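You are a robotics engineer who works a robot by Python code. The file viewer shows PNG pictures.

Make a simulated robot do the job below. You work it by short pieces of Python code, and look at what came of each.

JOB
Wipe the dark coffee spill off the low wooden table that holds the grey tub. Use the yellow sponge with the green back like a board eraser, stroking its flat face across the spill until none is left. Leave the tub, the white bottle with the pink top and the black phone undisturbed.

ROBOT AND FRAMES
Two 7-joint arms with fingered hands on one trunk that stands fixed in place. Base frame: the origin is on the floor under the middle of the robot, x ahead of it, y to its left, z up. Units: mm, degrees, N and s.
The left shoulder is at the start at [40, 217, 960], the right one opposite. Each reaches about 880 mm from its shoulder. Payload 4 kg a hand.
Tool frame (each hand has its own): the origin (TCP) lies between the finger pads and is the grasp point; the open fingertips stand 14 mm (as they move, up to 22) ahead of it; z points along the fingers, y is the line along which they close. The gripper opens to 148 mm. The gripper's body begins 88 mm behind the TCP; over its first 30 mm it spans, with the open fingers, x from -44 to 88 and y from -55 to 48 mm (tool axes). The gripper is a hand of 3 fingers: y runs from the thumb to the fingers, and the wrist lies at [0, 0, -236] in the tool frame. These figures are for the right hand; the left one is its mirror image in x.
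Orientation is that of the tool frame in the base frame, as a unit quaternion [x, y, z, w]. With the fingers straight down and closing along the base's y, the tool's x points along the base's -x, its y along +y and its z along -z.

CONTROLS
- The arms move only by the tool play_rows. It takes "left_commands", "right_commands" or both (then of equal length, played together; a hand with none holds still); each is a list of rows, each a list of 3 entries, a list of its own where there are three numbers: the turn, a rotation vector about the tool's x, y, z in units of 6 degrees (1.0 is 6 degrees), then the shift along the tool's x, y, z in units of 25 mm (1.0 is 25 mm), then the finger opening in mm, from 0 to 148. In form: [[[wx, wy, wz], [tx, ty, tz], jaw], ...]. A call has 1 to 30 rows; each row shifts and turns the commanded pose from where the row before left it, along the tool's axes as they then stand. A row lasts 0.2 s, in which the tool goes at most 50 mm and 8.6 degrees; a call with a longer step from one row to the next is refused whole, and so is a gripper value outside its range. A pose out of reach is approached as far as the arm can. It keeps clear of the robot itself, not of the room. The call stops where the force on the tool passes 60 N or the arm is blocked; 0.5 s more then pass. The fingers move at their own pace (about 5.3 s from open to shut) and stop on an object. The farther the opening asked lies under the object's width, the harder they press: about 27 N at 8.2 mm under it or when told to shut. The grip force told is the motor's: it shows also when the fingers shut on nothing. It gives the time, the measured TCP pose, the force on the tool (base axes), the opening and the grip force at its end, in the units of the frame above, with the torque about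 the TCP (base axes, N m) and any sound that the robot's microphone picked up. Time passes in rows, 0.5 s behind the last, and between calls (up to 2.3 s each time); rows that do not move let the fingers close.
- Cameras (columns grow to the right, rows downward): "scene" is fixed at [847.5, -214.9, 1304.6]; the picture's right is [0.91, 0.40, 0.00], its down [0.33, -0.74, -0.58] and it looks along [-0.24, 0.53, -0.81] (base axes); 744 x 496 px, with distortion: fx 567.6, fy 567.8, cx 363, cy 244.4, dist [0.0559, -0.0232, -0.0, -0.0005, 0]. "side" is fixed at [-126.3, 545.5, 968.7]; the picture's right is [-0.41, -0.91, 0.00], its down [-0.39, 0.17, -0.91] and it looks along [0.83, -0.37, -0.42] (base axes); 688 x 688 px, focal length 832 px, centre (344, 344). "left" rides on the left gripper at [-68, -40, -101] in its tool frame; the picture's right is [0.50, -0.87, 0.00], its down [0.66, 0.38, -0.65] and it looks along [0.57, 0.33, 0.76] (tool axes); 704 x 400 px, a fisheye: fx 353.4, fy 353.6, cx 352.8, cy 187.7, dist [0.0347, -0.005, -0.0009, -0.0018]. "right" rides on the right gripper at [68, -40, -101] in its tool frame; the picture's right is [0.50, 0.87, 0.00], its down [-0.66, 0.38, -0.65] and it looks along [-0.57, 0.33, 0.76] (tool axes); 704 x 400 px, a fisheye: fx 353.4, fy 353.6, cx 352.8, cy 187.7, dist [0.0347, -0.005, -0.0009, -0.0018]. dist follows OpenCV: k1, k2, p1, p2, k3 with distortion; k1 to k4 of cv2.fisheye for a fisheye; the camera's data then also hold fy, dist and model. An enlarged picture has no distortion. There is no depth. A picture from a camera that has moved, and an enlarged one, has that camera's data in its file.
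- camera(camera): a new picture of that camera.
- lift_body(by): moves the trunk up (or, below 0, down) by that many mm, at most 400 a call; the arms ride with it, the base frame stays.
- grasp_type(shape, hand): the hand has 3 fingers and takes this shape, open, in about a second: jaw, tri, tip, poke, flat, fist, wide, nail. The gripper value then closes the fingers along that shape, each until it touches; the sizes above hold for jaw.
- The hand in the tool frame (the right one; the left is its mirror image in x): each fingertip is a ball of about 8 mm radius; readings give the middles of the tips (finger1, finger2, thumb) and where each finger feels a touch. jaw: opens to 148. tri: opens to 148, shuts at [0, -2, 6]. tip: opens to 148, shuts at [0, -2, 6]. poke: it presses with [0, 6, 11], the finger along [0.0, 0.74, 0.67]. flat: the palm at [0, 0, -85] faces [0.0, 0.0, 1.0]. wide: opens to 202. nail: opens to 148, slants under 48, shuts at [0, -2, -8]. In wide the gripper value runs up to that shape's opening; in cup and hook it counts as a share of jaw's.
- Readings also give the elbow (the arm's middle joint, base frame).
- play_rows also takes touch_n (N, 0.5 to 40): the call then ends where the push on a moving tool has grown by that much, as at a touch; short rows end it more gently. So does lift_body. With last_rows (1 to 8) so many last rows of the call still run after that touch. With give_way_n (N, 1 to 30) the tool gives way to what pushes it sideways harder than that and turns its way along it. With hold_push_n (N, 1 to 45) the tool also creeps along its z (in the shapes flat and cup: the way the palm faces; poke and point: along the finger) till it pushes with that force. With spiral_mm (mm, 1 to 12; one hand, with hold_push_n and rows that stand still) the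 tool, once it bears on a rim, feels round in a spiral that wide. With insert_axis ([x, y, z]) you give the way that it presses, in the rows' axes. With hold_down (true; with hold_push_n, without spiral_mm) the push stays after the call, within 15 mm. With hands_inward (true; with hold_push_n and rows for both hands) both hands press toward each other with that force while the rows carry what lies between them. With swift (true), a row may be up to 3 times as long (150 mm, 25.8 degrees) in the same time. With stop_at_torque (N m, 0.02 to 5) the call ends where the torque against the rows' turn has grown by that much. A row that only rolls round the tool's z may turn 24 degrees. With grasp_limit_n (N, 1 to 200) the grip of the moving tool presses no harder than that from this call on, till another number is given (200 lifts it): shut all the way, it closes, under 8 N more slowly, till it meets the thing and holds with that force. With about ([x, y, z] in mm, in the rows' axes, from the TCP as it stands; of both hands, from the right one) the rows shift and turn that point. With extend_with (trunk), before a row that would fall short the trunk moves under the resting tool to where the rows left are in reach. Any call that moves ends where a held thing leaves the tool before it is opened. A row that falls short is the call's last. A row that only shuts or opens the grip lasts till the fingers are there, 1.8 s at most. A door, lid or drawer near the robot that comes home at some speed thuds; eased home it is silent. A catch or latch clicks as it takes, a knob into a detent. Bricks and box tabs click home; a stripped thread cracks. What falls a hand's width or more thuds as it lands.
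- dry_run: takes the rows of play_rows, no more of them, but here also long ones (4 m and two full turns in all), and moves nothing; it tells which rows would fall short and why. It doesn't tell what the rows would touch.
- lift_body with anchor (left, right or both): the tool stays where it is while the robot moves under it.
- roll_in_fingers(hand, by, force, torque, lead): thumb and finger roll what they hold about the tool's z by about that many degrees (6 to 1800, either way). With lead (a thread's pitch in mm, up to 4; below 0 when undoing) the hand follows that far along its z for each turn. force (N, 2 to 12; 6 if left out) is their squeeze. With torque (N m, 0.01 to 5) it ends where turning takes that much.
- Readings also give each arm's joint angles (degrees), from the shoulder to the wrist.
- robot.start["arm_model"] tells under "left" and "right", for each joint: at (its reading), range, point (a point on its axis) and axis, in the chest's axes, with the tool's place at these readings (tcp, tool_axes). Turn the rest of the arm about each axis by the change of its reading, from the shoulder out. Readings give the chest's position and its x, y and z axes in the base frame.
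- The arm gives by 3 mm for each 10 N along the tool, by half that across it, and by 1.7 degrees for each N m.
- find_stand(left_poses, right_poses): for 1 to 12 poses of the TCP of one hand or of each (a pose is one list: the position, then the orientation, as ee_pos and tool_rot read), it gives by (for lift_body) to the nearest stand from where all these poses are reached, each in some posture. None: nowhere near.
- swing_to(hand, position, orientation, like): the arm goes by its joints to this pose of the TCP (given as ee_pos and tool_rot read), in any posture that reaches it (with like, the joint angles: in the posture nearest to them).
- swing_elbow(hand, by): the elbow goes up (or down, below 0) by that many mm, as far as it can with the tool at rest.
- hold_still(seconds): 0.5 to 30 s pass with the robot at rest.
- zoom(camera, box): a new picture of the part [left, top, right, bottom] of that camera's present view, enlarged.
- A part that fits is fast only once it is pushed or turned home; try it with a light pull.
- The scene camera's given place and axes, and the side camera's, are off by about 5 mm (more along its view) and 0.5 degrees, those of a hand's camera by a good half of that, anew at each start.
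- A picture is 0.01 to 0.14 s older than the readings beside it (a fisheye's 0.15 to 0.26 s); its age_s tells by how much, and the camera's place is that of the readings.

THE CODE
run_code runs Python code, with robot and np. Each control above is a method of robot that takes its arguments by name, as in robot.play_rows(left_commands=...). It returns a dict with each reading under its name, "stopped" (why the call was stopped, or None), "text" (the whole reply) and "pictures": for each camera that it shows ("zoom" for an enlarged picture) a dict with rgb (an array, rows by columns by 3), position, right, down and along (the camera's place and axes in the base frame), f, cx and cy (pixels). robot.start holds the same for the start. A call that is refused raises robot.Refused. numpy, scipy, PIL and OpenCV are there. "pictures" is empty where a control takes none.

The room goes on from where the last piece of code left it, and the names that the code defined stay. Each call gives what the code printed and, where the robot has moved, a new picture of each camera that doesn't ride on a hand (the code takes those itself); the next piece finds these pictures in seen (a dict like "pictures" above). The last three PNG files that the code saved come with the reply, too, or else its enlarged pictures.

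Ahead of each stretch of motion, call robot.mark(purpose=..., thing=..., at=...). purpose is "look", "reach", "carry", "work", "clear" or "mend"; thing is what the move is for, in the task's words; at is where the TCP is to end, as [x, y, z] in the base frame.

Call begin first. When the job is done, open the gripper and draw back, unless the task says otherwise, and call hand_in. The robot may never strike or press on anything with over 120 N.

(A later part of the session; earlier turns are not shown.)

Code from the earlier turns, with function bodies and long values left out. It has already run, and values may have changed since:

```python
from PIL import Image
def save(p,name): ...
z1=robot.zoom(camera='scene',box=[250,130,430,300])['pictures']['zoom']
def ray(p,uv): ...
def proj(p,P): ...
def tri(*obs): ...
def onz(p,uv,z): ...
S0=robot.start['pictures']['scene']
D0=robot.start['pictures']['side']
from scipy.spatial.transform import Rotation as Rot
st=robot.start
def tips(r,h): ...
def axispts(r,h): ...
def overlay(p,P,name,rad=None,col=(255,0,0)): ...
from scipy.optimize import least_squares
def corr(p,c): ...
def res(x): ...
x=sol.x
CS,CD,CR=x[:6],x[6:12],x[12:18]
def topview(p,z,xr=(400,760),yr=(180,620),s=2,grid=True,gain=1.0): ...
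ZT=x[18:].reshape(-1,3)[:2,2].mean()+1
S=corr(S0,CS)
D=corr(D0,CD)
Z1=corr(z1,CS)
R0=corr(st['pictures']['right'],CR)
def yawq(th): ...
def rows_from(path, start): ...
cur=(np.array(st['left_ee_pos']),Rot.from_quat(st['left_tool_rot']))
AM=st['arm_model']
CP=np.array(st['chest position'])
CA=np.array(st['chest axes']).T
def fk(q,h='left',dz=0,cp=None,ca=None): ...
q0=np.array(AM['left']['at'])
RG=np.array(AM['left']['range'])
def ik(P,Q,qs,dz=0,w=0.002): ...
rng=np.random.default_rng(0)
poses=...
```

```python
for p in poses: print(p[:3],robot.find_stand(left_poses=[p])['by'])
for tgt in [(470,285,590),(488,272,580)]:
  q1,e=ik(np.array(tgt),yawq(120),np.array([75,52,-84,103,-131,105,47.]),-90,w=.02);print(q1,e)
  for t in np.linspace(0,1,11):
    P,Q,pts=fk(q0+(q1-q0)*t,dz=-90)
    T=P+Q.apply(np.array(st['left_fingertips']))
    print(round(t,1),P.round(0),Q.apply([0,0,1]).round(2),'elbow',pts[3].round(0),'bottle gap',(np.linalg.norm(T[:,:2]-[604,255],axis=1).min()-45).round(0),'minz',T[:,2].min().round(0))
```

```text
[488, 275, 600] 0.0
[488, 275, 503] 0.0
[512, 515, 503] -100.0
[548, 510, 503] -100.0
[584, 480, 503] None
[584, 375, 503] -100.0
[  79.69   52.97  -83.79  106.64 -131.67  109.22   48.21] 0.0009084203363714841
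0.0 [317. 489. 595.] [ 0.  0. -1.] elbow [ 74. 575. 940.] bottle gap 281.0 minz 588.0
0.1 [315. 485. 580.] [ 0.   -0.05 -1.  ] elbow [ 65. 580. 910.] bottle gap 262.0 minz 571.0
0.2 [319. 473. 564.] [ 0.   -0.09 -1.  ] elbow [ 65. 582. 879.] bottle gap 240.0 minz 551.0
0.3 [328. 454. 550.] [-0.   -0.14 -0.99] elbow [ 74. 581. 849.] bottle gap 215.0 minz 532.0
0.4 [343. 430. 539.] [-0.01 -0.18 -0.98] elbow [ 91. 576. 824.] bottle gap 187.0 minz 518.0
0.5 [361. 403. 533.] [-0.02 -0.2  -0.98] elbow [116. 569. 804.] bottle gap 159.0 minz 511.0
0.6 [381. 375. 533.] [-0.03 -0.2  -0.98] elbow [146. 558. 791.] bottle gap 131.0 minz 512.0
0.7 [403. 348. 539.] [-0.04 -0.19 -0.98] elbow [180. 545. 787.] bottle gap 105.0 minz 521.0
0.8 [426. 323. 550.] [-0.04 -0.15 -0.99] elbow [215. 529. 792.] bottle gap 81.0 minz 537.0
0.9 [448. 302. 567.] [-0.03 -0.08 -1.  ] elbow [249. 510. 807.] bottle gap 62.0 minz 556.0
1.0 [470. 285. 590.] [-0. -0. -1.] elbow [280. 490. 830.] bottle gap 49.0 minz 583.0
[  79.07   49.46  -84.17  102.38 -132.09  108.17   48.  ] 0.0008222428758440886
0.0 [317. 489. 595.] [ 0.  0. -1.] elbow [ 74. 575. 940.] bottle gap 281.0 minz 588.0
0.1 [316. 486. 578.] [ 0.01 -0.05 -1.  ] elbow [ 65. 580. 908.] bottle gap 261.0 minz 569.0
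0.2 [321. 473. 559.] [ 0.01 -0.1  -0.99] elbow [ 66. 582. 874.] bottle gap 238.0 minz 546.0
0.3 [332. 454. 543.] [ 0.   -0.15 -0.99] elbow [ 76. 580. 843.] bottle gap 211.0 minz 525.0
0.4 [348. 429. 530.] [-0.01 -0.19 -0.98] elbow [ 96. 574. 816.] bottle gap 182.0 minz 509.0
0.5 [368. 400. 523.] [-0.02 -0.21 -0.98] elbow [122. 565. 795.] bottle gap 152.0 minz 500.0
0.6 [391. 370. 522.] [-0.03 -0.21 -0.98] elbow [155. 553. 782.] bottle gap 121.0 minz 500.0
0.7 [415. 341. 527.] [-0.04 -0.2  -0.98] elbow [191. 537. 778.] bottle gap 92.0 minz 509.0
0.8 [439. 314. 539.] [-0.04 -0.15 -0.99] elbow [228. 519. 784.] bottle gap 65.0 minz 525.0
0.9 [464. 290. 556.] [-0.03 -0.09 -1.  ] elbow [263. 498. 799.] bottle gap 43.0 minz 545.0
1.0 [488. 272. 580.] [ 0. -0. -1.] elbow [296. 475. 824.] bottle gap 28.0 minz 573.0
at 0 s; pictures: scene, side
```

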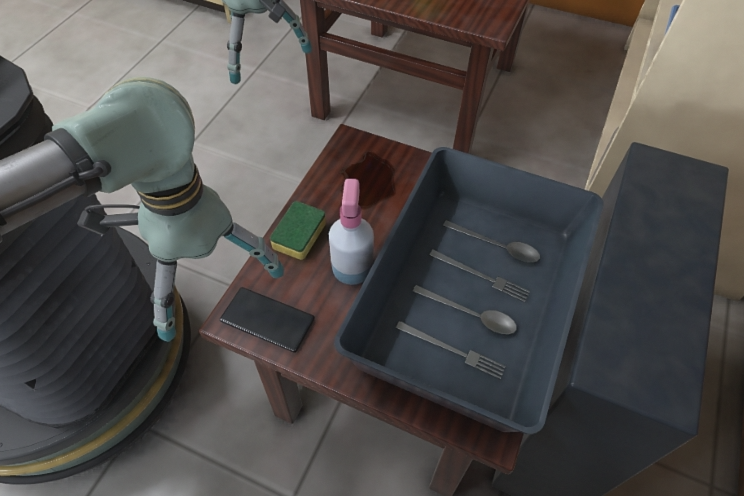

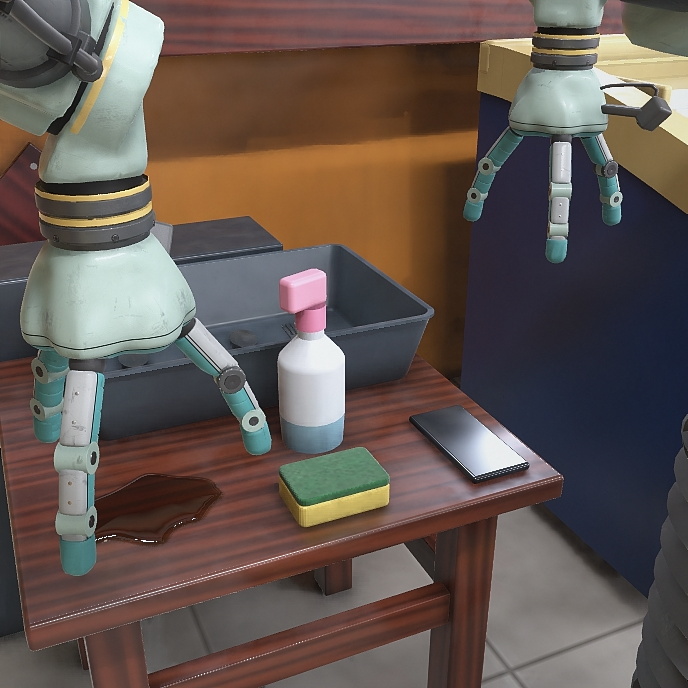

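```python
tgt=np.array([480,275,675.]);QG=yawq(120)
q1,e=ik(tgt,QG,np.array([78,52,-86,103,-131,105,47.]),0,w=.02);print(q1,e)
gaps=[];zs=[]
for t in np.linspace(0,1,21):
    P,Q,pts=fk(q0+(q1-q0)*t);T=P+Q.apply(np.array(st['left_fingertips']))
    gaps.append(np.linalg.norm(T[:,:2]-[604,255],axis=1).min()-45);zs.append(P[2])
print(min(gaps),min(zs))
assert min(gaps)>25 and min(zs)>580
robot.mark(purpose='reach',thing='yellow sponge with the green back',at=[488,272,505])
r=robot.swing_to(hand='left',position=tgt.tolist(),orientation=QG.as_quat().tolist(),like=q1.tolist())
print(r['text'])
```

```text
[  80.41   50.77  -85.46  104.42 -130.96  107.65   49.13] 0.0005852737226816219
34.97409373331617 616.1887482559889
time_s: 4.5
left_ee_pos: [481.3, 275.0, 675.8]
left_tool_rot: [0.867, -0.499, -0.001, 0.0]
left_wrist_force: [0.1, 0.4, -0.4]
left_torque: [-0.03, -0.02, -0.01]
left_width: 148.0
left_grasp_force: 0.0
left_shape: jaw
left_fingertips: [[-71.2, 40.7, 6.3], [71.1, 41.7, 6.4], [0.9, -81.7, 6.6]]
left_joint angles: [80.3, 51.1, -84.8, 105.6, -131.5, 108.6, 49.6]
left_elbow: [290.2, 481.3, 918.5]
right_ee_pos: [519.8, 33.9, 724.3]
right_tool_rot: [0.001, 1.0, -0.001, -0.001]
right_wrist_force: [0.3, -0.2, 1.2]
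right_torque: [-0.02, 0.0, 0.0]
right_width: 147.7
right_grasp_force: 0.2
right_shape: jaw
right_fingertips: [[71.4, 41.2, 5.3], [-70.5, 41.0, 5.7], [-0.2, -82.0, 6.4]]
right_joint angles: [96.0, 5.3, -98.9, 78.7, -113.4, 99.9, 131.8]
right_elbow: [404.1, -219.2, 992.9]
trunk travel left (down, up): [-130.0, 376.0]
chest position: [4.2, -0.1, 958.8]
chest axes: [[1.0, 0.0, -0.0048], [0.0, 1.0, -0.0015], [0.0048, 0.0015, 1.0]]
at 5 s; pictures: scene, side
```

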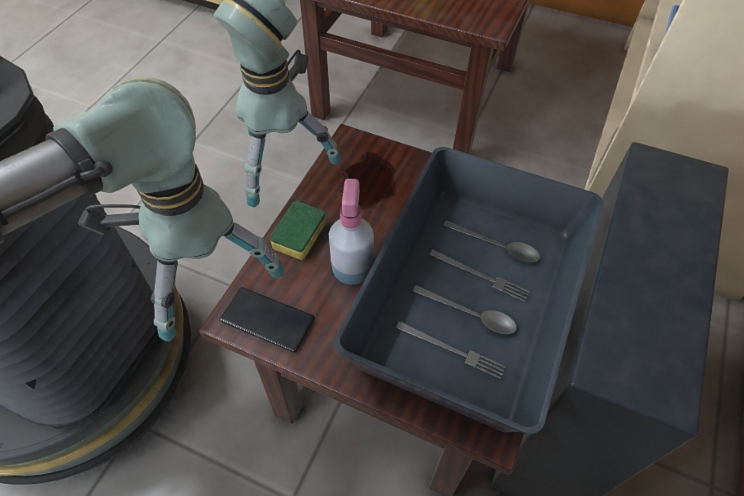

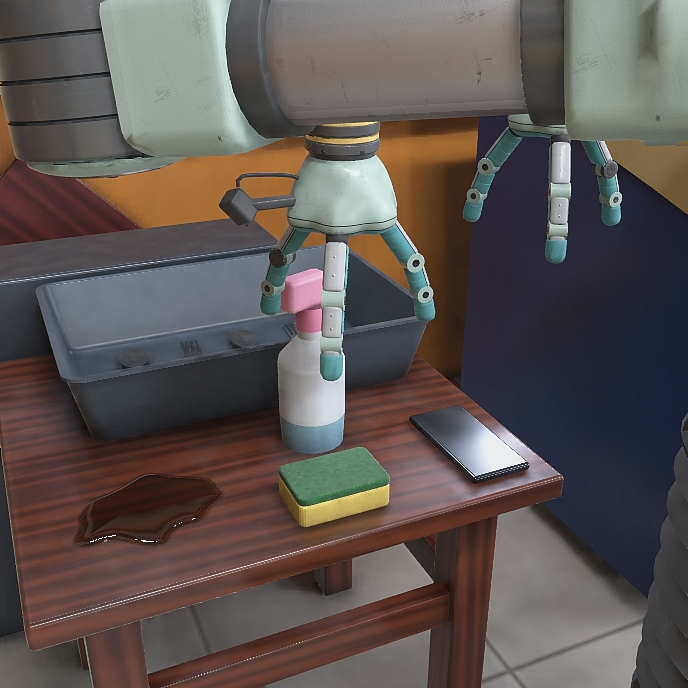

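```python
# reference pictures of the spill, for later comparison
refS=robot.zoom(camera='scene',box=[290,115,440,225])['pictures']['zoom']
refD=robot.zoom(camera='side',box=[0,380,290,670])['pictures']['zoom']
L1=robot.camera(camera='left')['pictures']['left']
robot.mark(purpose='reach',thing='yellow sponge with the green back',at=[488,272,505])
r=robot.lift_body(by=-110)
def show(r):
    print('stopped',r['stopped'],'t',r['time_s'])
    for k in r:
        if k.startswith('left') or 'sound' in k or 'trunk' in k: print(' ',k,r[k])
show(r);print(r['right_ee_pos'])
L2=robot.camera(camera='left')['pictures']['left']
SP=x[18:].reshape(-1,3)[6:]
overlay(L2,SP,'a.png')
Image.fromarray(np.hstack([topview(L,514,xr=(430,550),yr=(200,360),s=4) for L in (L1,L2)])).save('b.png')
```

```text
stopped None t 6.6
  left_ee_pos [479.3, 274.5, 566.2]
  left_tool_rot [0.867, -0.499, 0.0, 0.001]
  left_wrist_force [0.7, 1.5, 0.2]
  left_torque [0.01, 0.0, -0.02]
  left_width 148.0
  left_grasp_force 0.1
  left_shape jaw
  left_fingertips [[-71.2, 40.7, 6.3], [71.1, 41.7, 6.4], [0.9, -81.7, 6.6]]
  left_joint angles [80.7, 51.1, -85.1, 105.6, -131.3, 108.5, 49.7]
  left_elbow [290.1, 481.7, 811.3]
  trunk travel left (down, up) [-20.0, 486.0]
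[520.7, 35.0, 616.0]
at 7 s; pictures: scene, side, a.png, b.png
```

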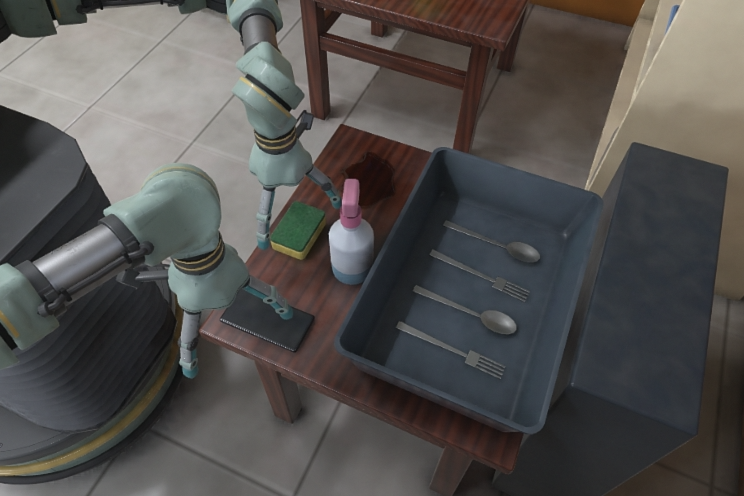

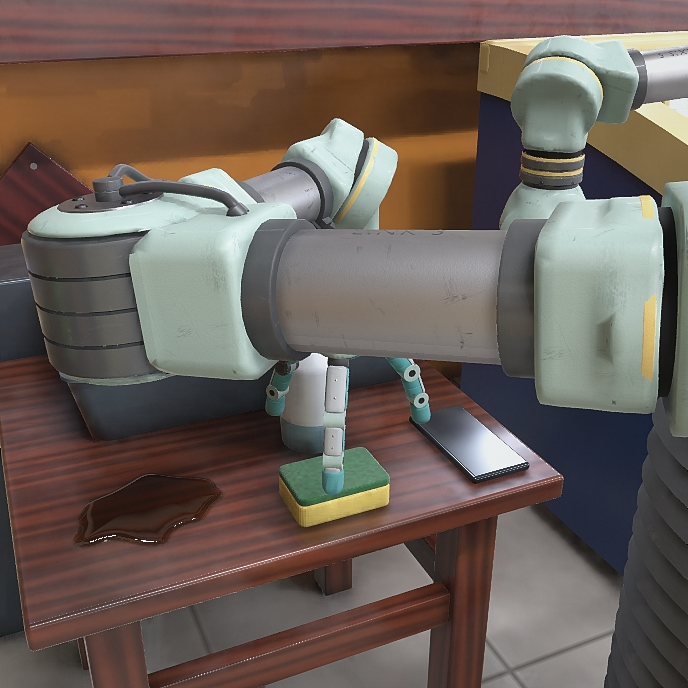

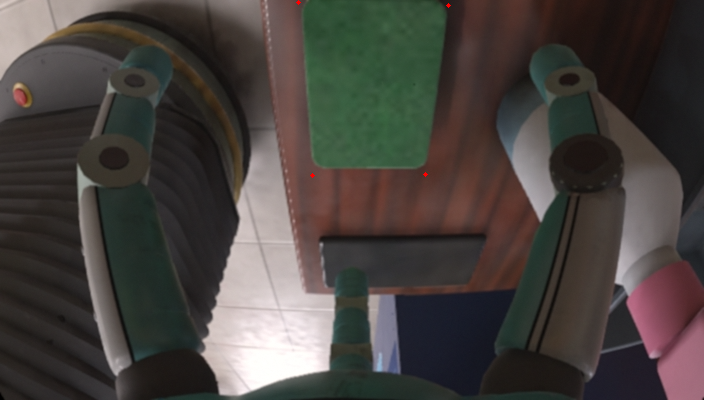

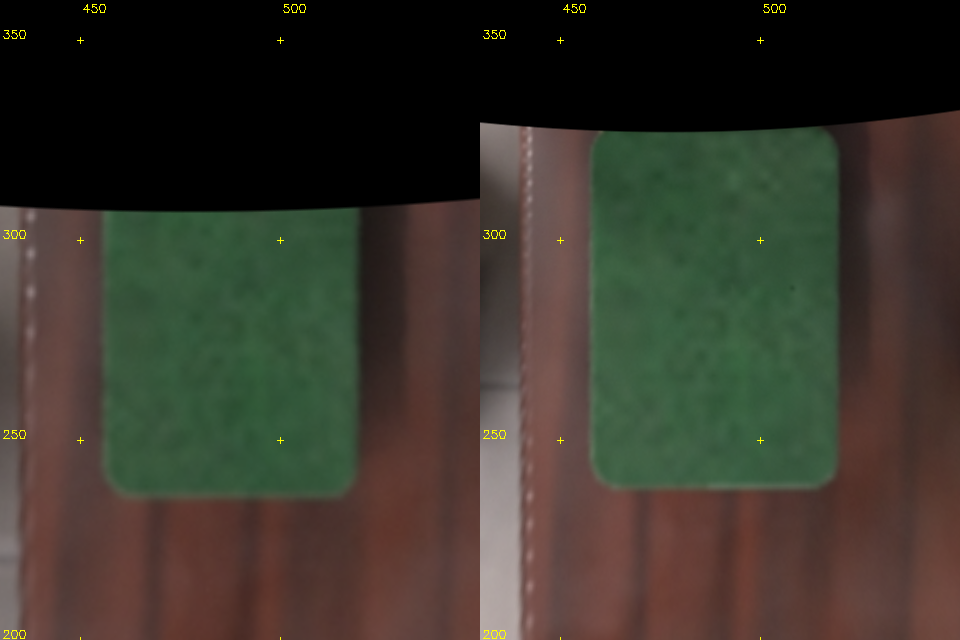

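```python
def pose(r): return np.array(r['left_ee_pos']),Rot.from_quat(r['left_tool_rot'])
p0,Q0=pose(r);G=np.array([488.3,272.5,513.5]);n=9;path=[]
for i in range(1,n+1):
    t=i/n;s=t*t*(3-2*t);path.append((p0+(G-p0)*s,QG,100))
robot.mark(purpose='reach',thing='yellow sponge with the green back',at=G.tolist())
r=robot.play_rows(left_commands=rows_from(path,(p0,Q0)));show(r);print(tips(r,'left'))
save(robot.camera(camera='left')['pictures']['left'],'a.png')
save(robot.zoom(camera='side',box=[240,380,430,570])['pictures']['zoom'],'b.png')
save(robot.zoom(camera='scene',box=[230,170,380,280])['pictures']['zoom'],'c.png')
```

```text
stopped None t 8.7
  left_ee_pos [490.1, 273.4, 512.0]
  left_tool_rot [0.867, -0.499, -0.001, 0.0]
  left_wrist_force [-0.4, 0.2, 0.9]
  left_torque [-0.02, 0.03, 0.03]
  left_width 98.0
  left_grasp_force 0.1
  left_shape jaw
  left_fingertips [[-49.7, 29.4, 6.1], [49.9, 28.4, 5.7], [0.3, -58.0, 6.4]]
  left_joint angles [74.6, 48.9, -85.6, 101.1, -133.4, 102.4, 50.6]
  left_elbow [292.6, 470.6, 782.1]
  left joints allow a turn about the tool's z of [230.0, -140.0]
  trunk travel left (down, up) [-20.0, 486.0]
[[439.7  301.61 506.02]
 [490.6  215.99 506.24]
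 [540.39 302.28 505.54]]
at 9 s; pictures: scene, side, a.png, b.png, c.png
```

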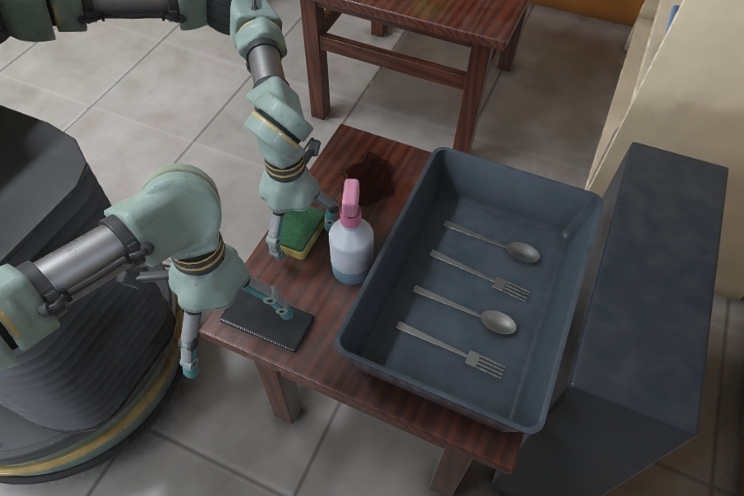

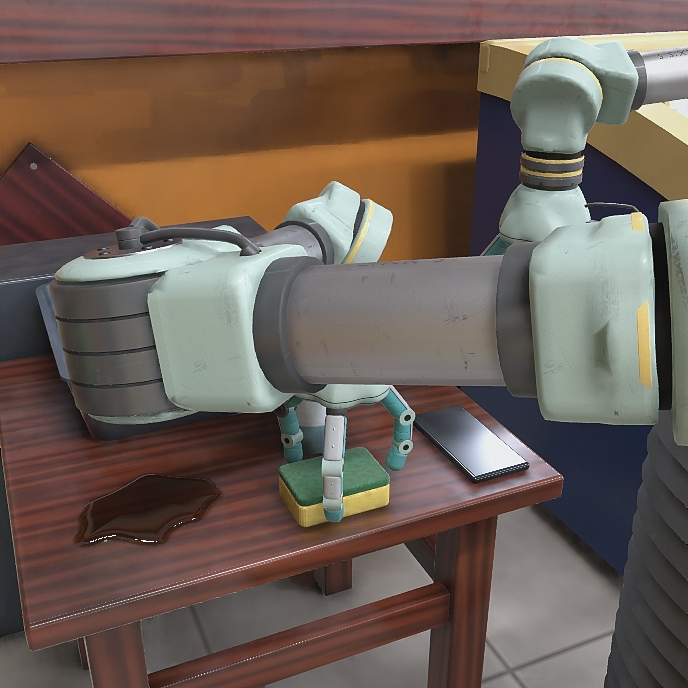

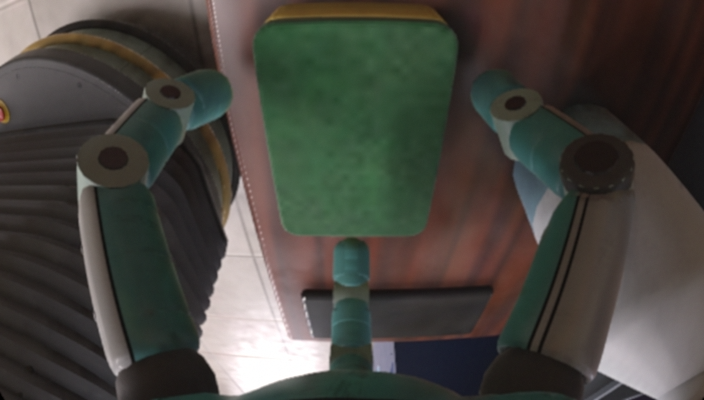

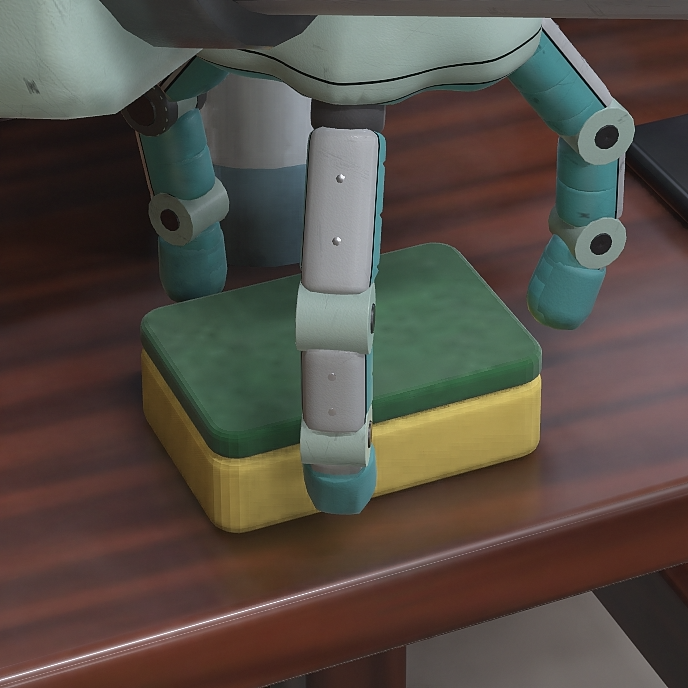

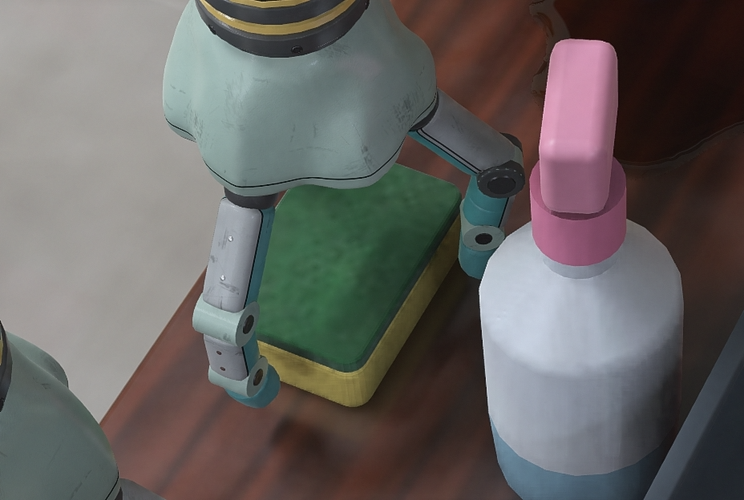

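```python
p0,Q0=pose(r);G=np.array([488.6,273,505.3])
path=[(p0+(G-p0)*.6,Q0,60),(G,Q0,60)]+[(G,Q0,60)]*5
robot.mark(purpose='reach',thing='yellow sponge with the green back',at=G.tolist())
r=robot.play_rows(left_commands=rows_from(path,(p0,Q0)),grasp_limit_n=20);show(r);print(tips(r,'left'))
L3=robot.camera(camera='left')['pictures']['left'];save(L3,'a.png')
save(robot.zoom(camera='side',box=[240,380,430,570])['pictures']['zoom'],'b.png')
Image.fromarray(topview(L3,514,xr=(430,550),yr=(200,360),s=4)).save('c.png')
```

```text
stopped None t 10.7
  left_ee_pos [487.8, 272.7, 506.2]
  left_tool_rot [0.866, -0.5, -0.002, -0.001]
  left_wrist_force [-0.4, 0.2, 1.6]
  left_mean force [0.08, 0.05, 1.93]
  left_torque [0.0, 0.01, -0.01]
  left_width 51.0
  left_grasp_force 1.4
  left_shape jaw
  left_fingertips [[-30.5, 16.8, 6.1], [30.3, 17.5, 5.7], [0.4, -32.7, 6.6]]
  left_joint angles [73.9, 48.9, -85.6, 101.2, -133.8, 101.8, 51.0]
  left_elbow [291.2, 472.6, 778.5]
  left joints allow a turn about the tool's z of [240.0, -140.0]
  trunk travel left (down, up) [-20.0, 486.0]
[[457.99 290.74 500.24]
 [487.78 237.73 500.37]
 [516.3  288.73 499.59]]
at 11 s; pictures: scene, side, a.png, b.png, c.png
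```

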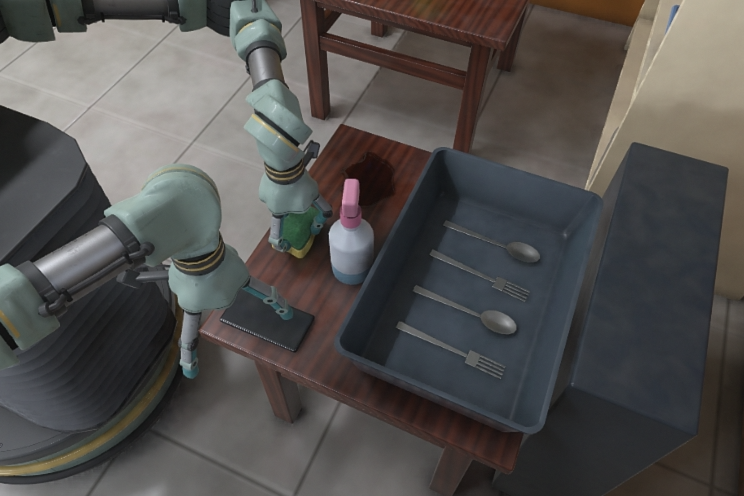

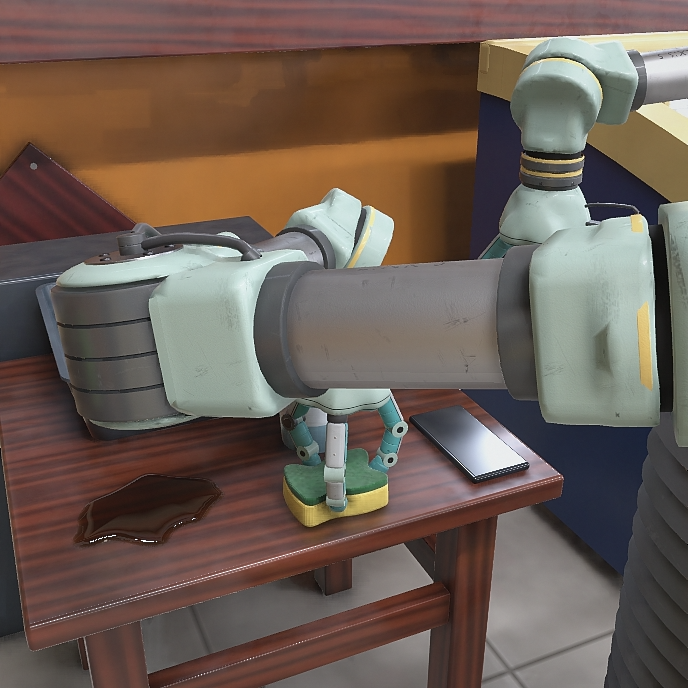

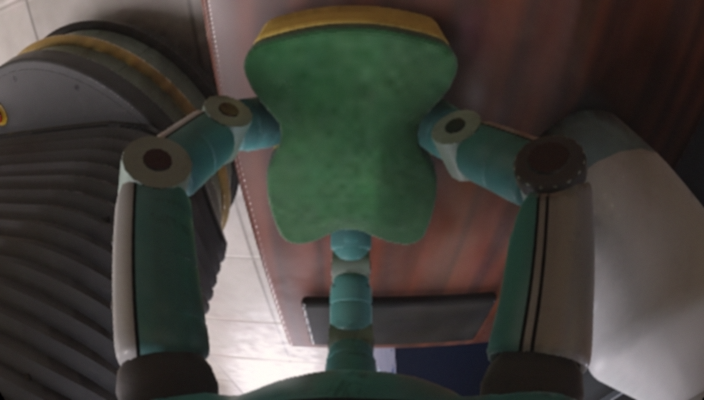

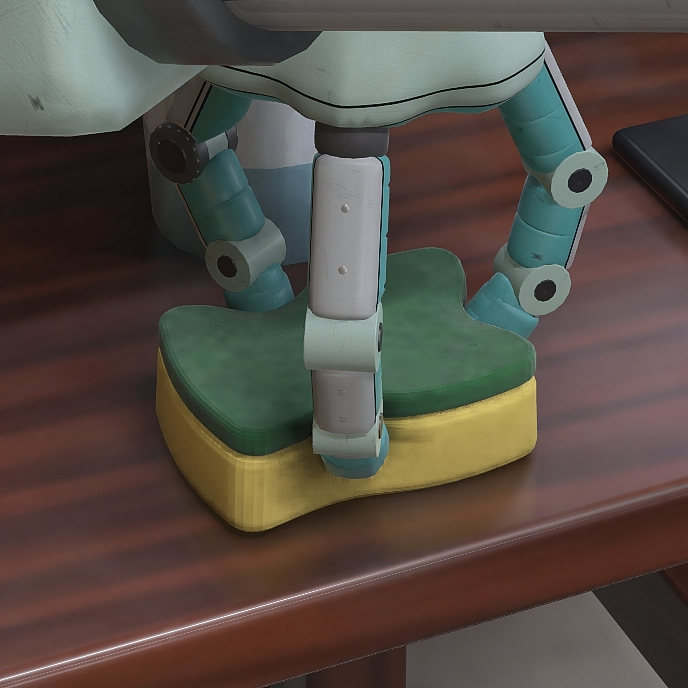

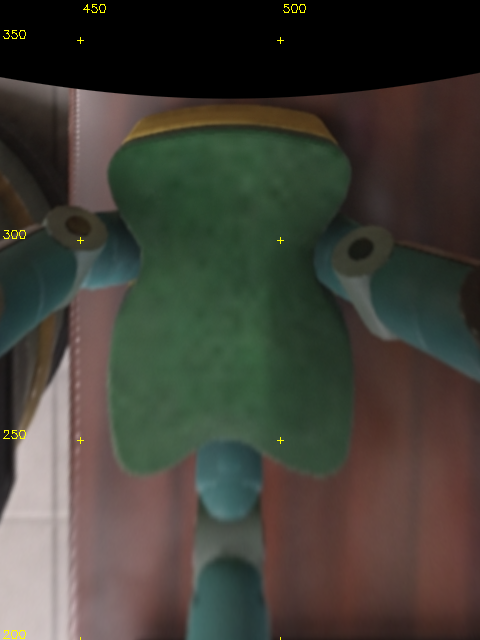

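```python
print(r['text'])
p0,Q0=pose(r)
path=[(P,QG,60) for P in [(492,300,512),(512,335,505),(512,515,505),(548,510,505),(548,345,505),(584,375,505),(584,480,505),(595,500,505)]]
print(robot.dry_run(left_commands=rows_from(path,(p0,Q0)))['text'])
save(robot.zoom(camera='right',box=[380,100,620,340])['pictures']['zoom'],'a.png')
save(robot.zoom(camera='scene',box=[250,190,370,280])['pictures']['zoom'],'b.png')
```

```text
time_s: 10.7
left_ee_pos: [487.8, 272.7, 506.2]
left_tool_rot: [0.866, -0.5, -0.002, -0.001]
left_wrist_force: [-0.4, 0.2, 1.6]
left_mean force: [0.08, 0.05, 1.93]
left_torque: [0.0, 0.01, -0.01]
left_width: 51.0
left_grasp_force: 1.4
left_shape: jaw
left_fingertips: [[-30.5, 16.8, 6.1], [30.3, 17.5, 5.7], [0.4, -32.7, 6.6]]
left_joint angles: [73.9, 48.9, -85.6, 101.2, -133.8, 101.8, 51.0]
left_elbow: [291.2, 472.6, 778.5]
right_ee_pos: [520.7, 34.9, 614.2]
right_tool_rot: [0.001, 1.0, -0.001, -0.001]
right_wrist_force: [0.3, 0.0, -0.1]
right_mean force: [0.09, 0.13, -0.09]
right_torque: [-0.01, 0.0, 0.01]
right_width: 147.7
right_grasp_force: 0.0
right_shape: jaw
right_fingertips: [[71.4, 41.2, 5.3], [-70.5, 41.0, 5.7], [-0.2, -82.0, 6.4]]
right_joint angles: [96.1, 5.2, -99.0, 78.5, -113.2, 99.9, 131.7]
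right_elbow: [408.1, -219.4, 883.8]
left joints allow a turn about the tool's z of: [240.0, -140.0]
trunk travel left (down, up): [-20.0, 486.0]
chest position: [3.9, 2.3, 847.7]
chest axes: [[1.0, 0.0, -0.0047], [0.0, 1.0, -0.0013], [0.0047, 0.0013, 1.0]]
every row is in reach
left fingertips at the last pose, as now bent (base frame): [[566.0, 517.0, 498.0], [595.0, 465.0, 498.0], [624.0, 516.0, 498.0]]
at 11 s; pictures: scene, side, a.png, b.png
```

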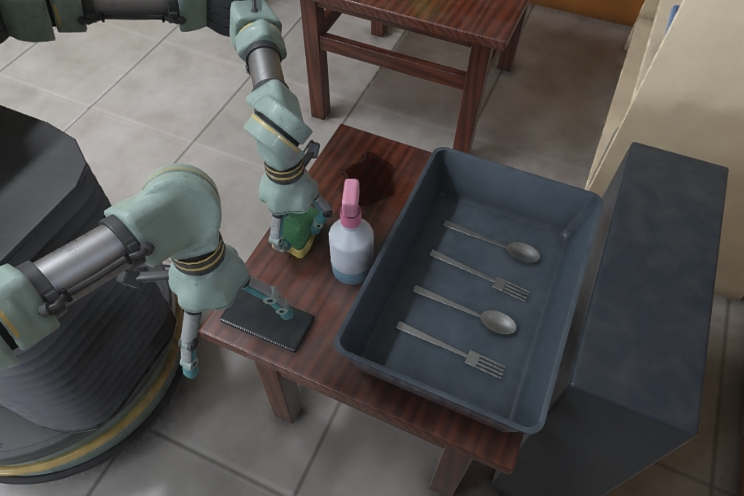

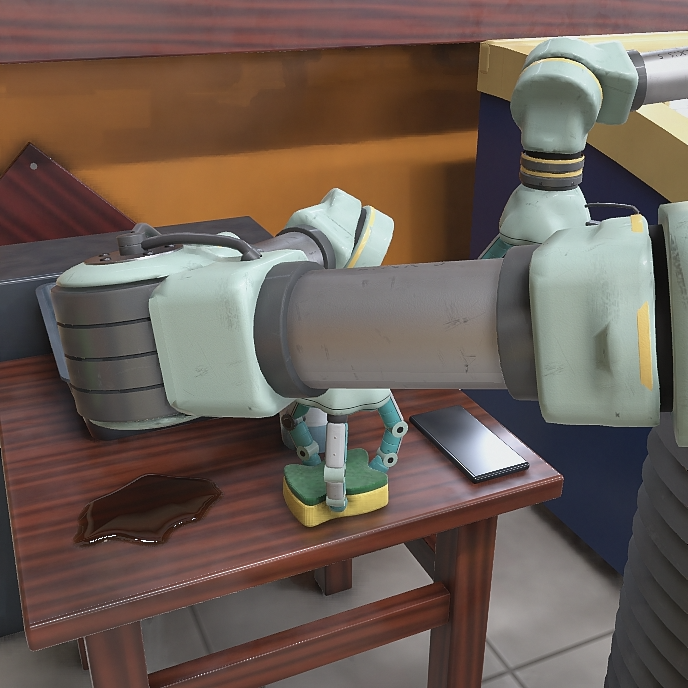

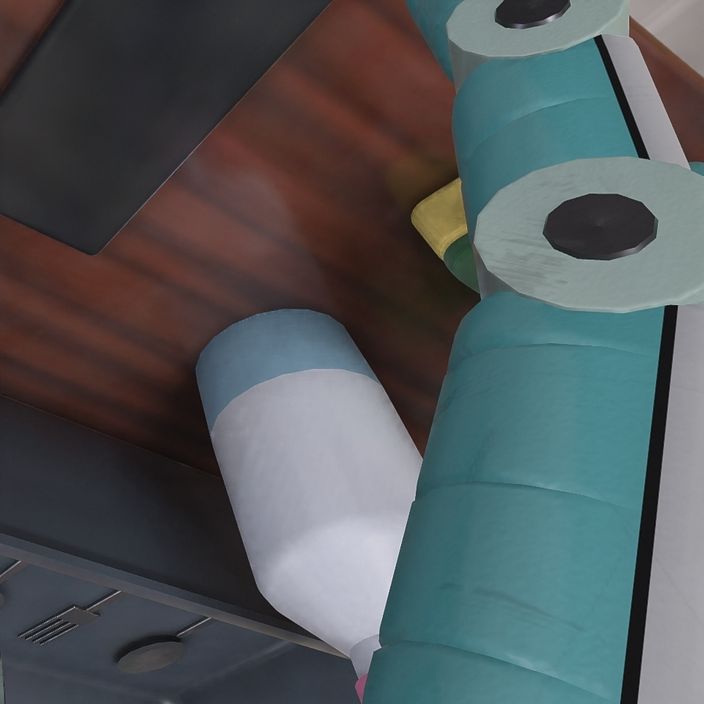

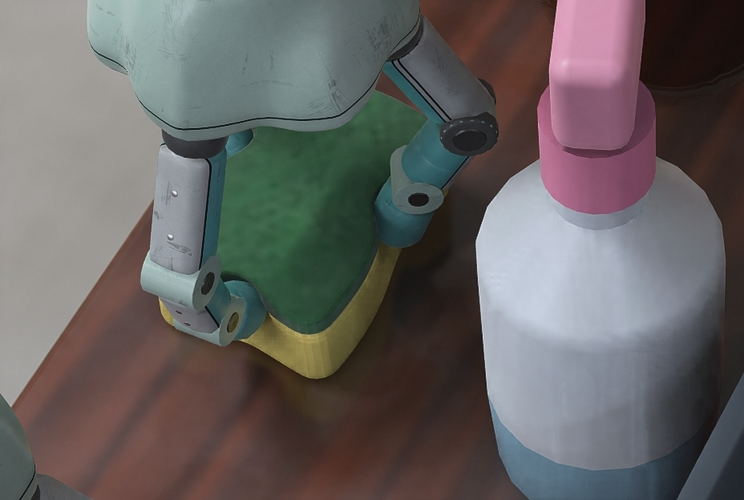

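```python
cmd=np.array([487.6,272.6,505.6]);JAW=60
def go(pts,jaw=None,**kw):
    global cmd
    j=JAW if jaw is None else jaw
    rr=robot.play_rows(left_commands=rows_from([(P,QG,j) for P in pts],(cmd,QG)),**kw)
    cmd=np.array(pts[-1],float) if rr['stopped'] is None and 'hold_push_n' not in kw else np.array(rr['left_ee_pos'])
    show(rr);return rr
pts=[(488,274,512),(493,285,517),(501,302,517),(508,315,513),(511,320,507),(511,320,503),(511,320,503),(511,320,503)]
robot.mark(purpose='carry',thing='yellow sponge with the green back',at=[511,320,503])
r=go(pts)
save(robot.camera(camera='left')['pictures']['left'],'a.png')
save(robot.zoom(camera='side',box=[170,370,380,580])['pictures']['zoom'],'b.png')
```

```text
stopped None t 12.5
  left_ee_pos [511.4, 319.5, 505.2]
  left_tool_rot [0.866, -0.5, -0.001, 0.0]
  left_wrist_force [-2.2, -2.1, 4.6]
  left_mean force [-0.73, -1.34, 4.46]
  left_torque [0.0, 0.04, 0.01]
  left_width 51.8
  left_grasp_force 0.7
  left_shape jaw
  left_fingertips [[-30.6, 18.5, 7.1], [31.9, 19.6, 7.3], [0.1, -33.7, 6.2]]
  left_joint angles [74.5, 51.0, -85.5, 93.0, -130.9, 99.6, 41.8]
  left_elbow [283.6, 481.0, 782.7]
  left joints allow a turn about the tool's z of [220.0, -150.0]
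  trunk travel left (down, up) [-20.0, 486.0]
at 13 s; pictures: scene, side, a.png, b.png
```

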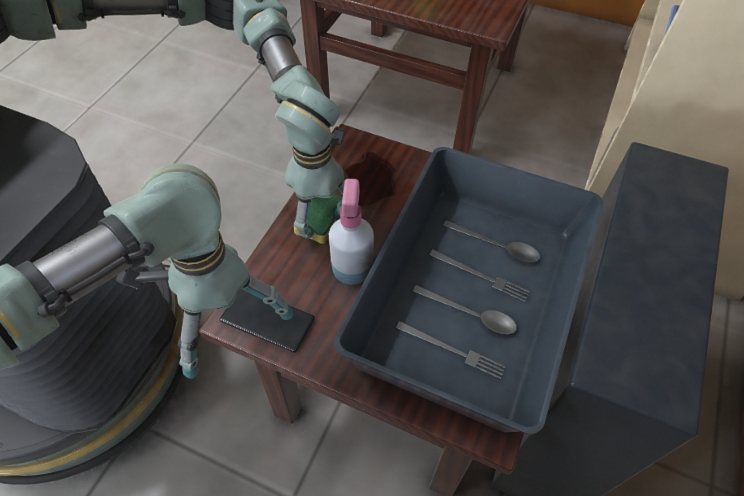

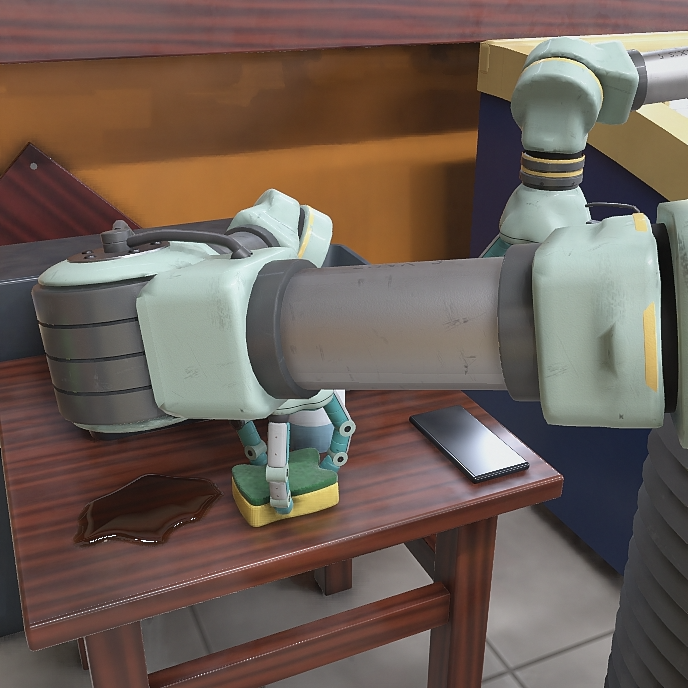

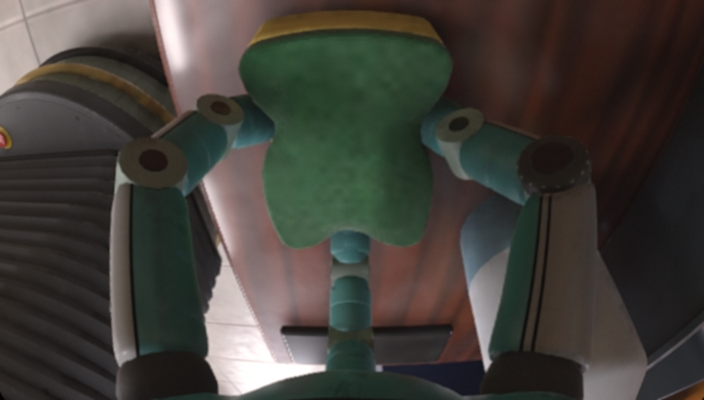

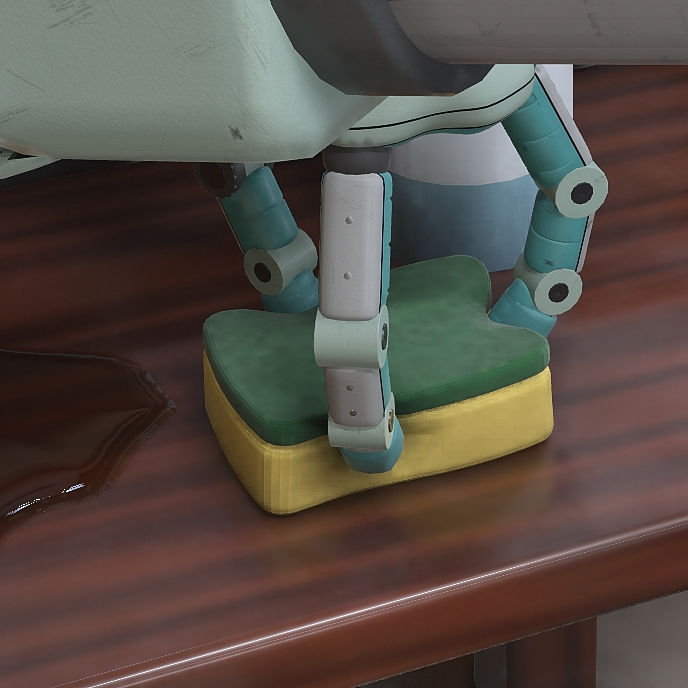

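```python
def line(a,b,step=15):
    a=np.array(a,float);b=np.array(b,float);n=max(1,int(np.ceil(np.linalg.norm(b-a)/step)))
    return [a+(b-a)*i/n for i in range(1,n+1)]
def look():
    global zS,zD
    zS=robot.zoom(camera='scene',box=[290,115,440,225])['pictures']['zoom']
    zD=robot.zoom(camera='side',box=[0,380,290,670])['pictures']['zoom']
    save(robot.camera(camera='left')['pictures']['left'],'a.png');save(zD,'b.png')
    Image.fromarray(np.hstack([topview(corr(p,c),ZT,xr=(420,680),yr=(300,590),s=2,gain=1.5) for p,c in((zS,CS),(zD,CD))])).save('c.png')
robot.mark(purpose='work',thing='dark coffee spill',at=[512,495,505])
r=go(line(cmd,(512,495,cmd[2])),hold_push_n=5);look()
```

```text
stopped None t 15.5
  left_ee_pos [513.2, 493.4, 502.8]
  left_tool_rot [0.867, -0.499, 0.0, 0.003]
  left_wrist_force [-0.4, -3.9, 5.6]
  left_torque [-0.06, 0.02, -0.01]
  left_width 52.1
  left_grasp_force 0.5
  left_shape jaw
  left_fingertips [[-31.2, 19.4, 5.9], [32.5, 19.0, 7.4], [0.1, -33.7, 6.2]]
  left_joint angles [74.5, 60.9, -85.3, 72.9, -123.0, 94.7, 13.7]
  left_elbow [237.0, 521.5, 797.3]
  left joints allow a turn about the tool's z of [190.0, -180.0]
  trunk travel left (down, up) [-20.0, 486.0]
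at 16 s; pictures: scene, side, a.png, b.png, c.png
```

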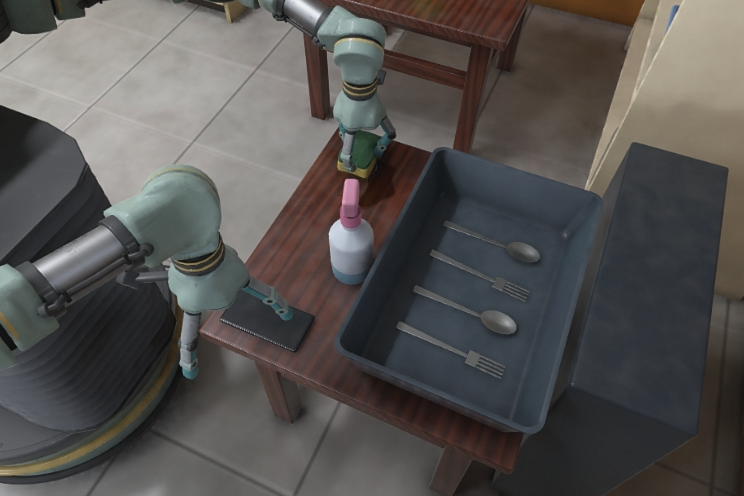

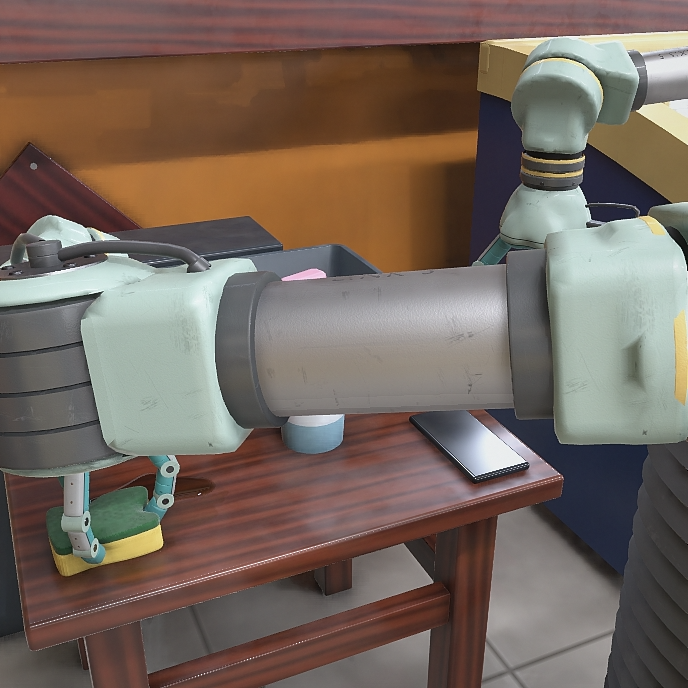

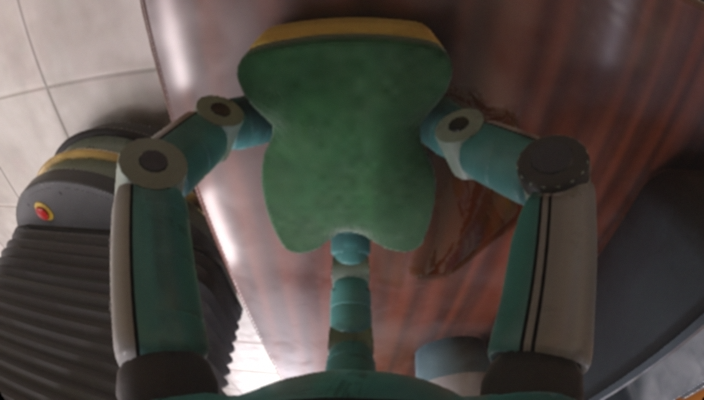

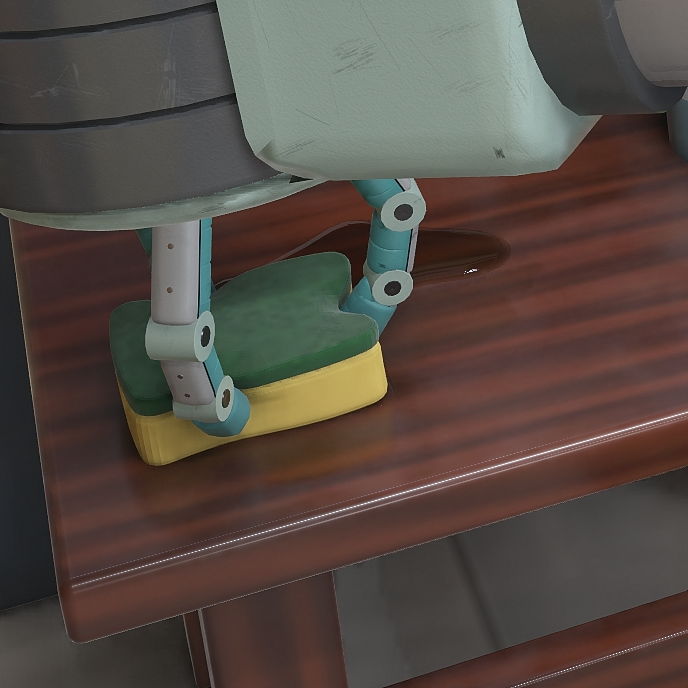

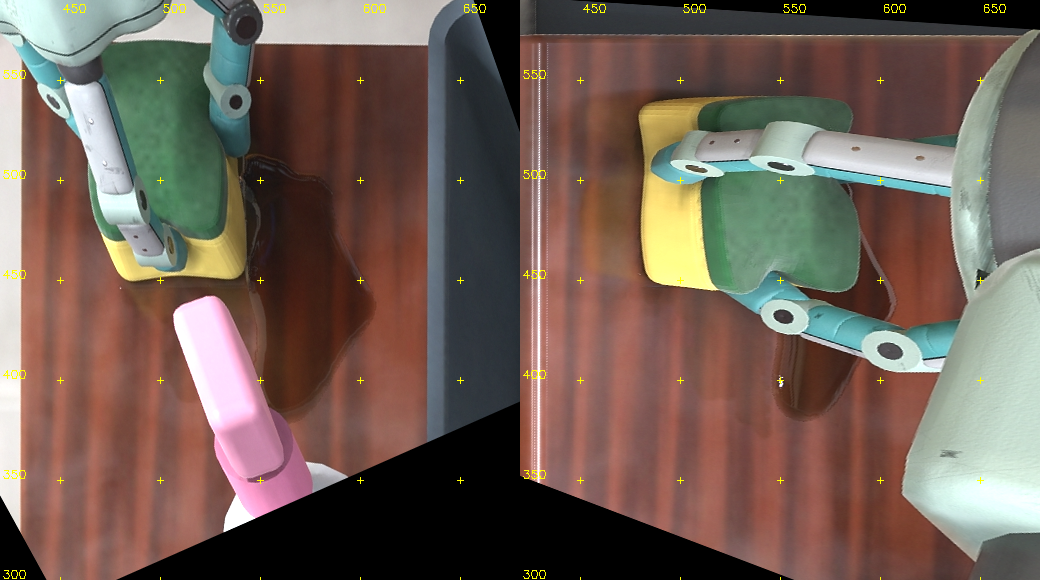

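```python
z=cmd[2]
pts=[(517,501,z),(527,506,z),(539,506,z),(548,500,z),(551,489,z)]+line((551,489,z),(551,396,z))+[(554,386,z),(563,382,z),(574,384,z),(583,391,z),(587,402,z)]+line((587,402,z),(586,492,z))
print(len(pts))
robot.mark(purpose='work',thing='dark coffee spill',at=[586,492,float(z)])
r=go(pts,hold_push_n=5);look()
```

```text
24
stopped None t 20.9
  left_ee_pos [588.5, 491.7, 504.0]
  left_tool_rot [0.865, -0.502, 0.001, 0.002]
  left_wrist_force [-0.3, -4.0, 5.3]
  left_torque [-0.05, 0.0, 0.04]
  left_width 52.1
  left_grasp_force 0.8
  left_shape jaw
  left_fingertips [[-31.2, 19.4, 5.9], [32.5, 19.0, 7.4], [-0.5, -32.7, 6.3]]
  left_joint angles [77.8, 45.7, -86.6, 44.8, -120.9, 95.6, -0.2]
  left_elbow [309.1, 455.4, 792.9]
  left joints allow a turn about the tool's z of [170.0, -180.0]
  trunk travel left (down, up) [-20.0, 486.0]
at 21 s; pictures: scene, side, a.png, b.png, c.png
```

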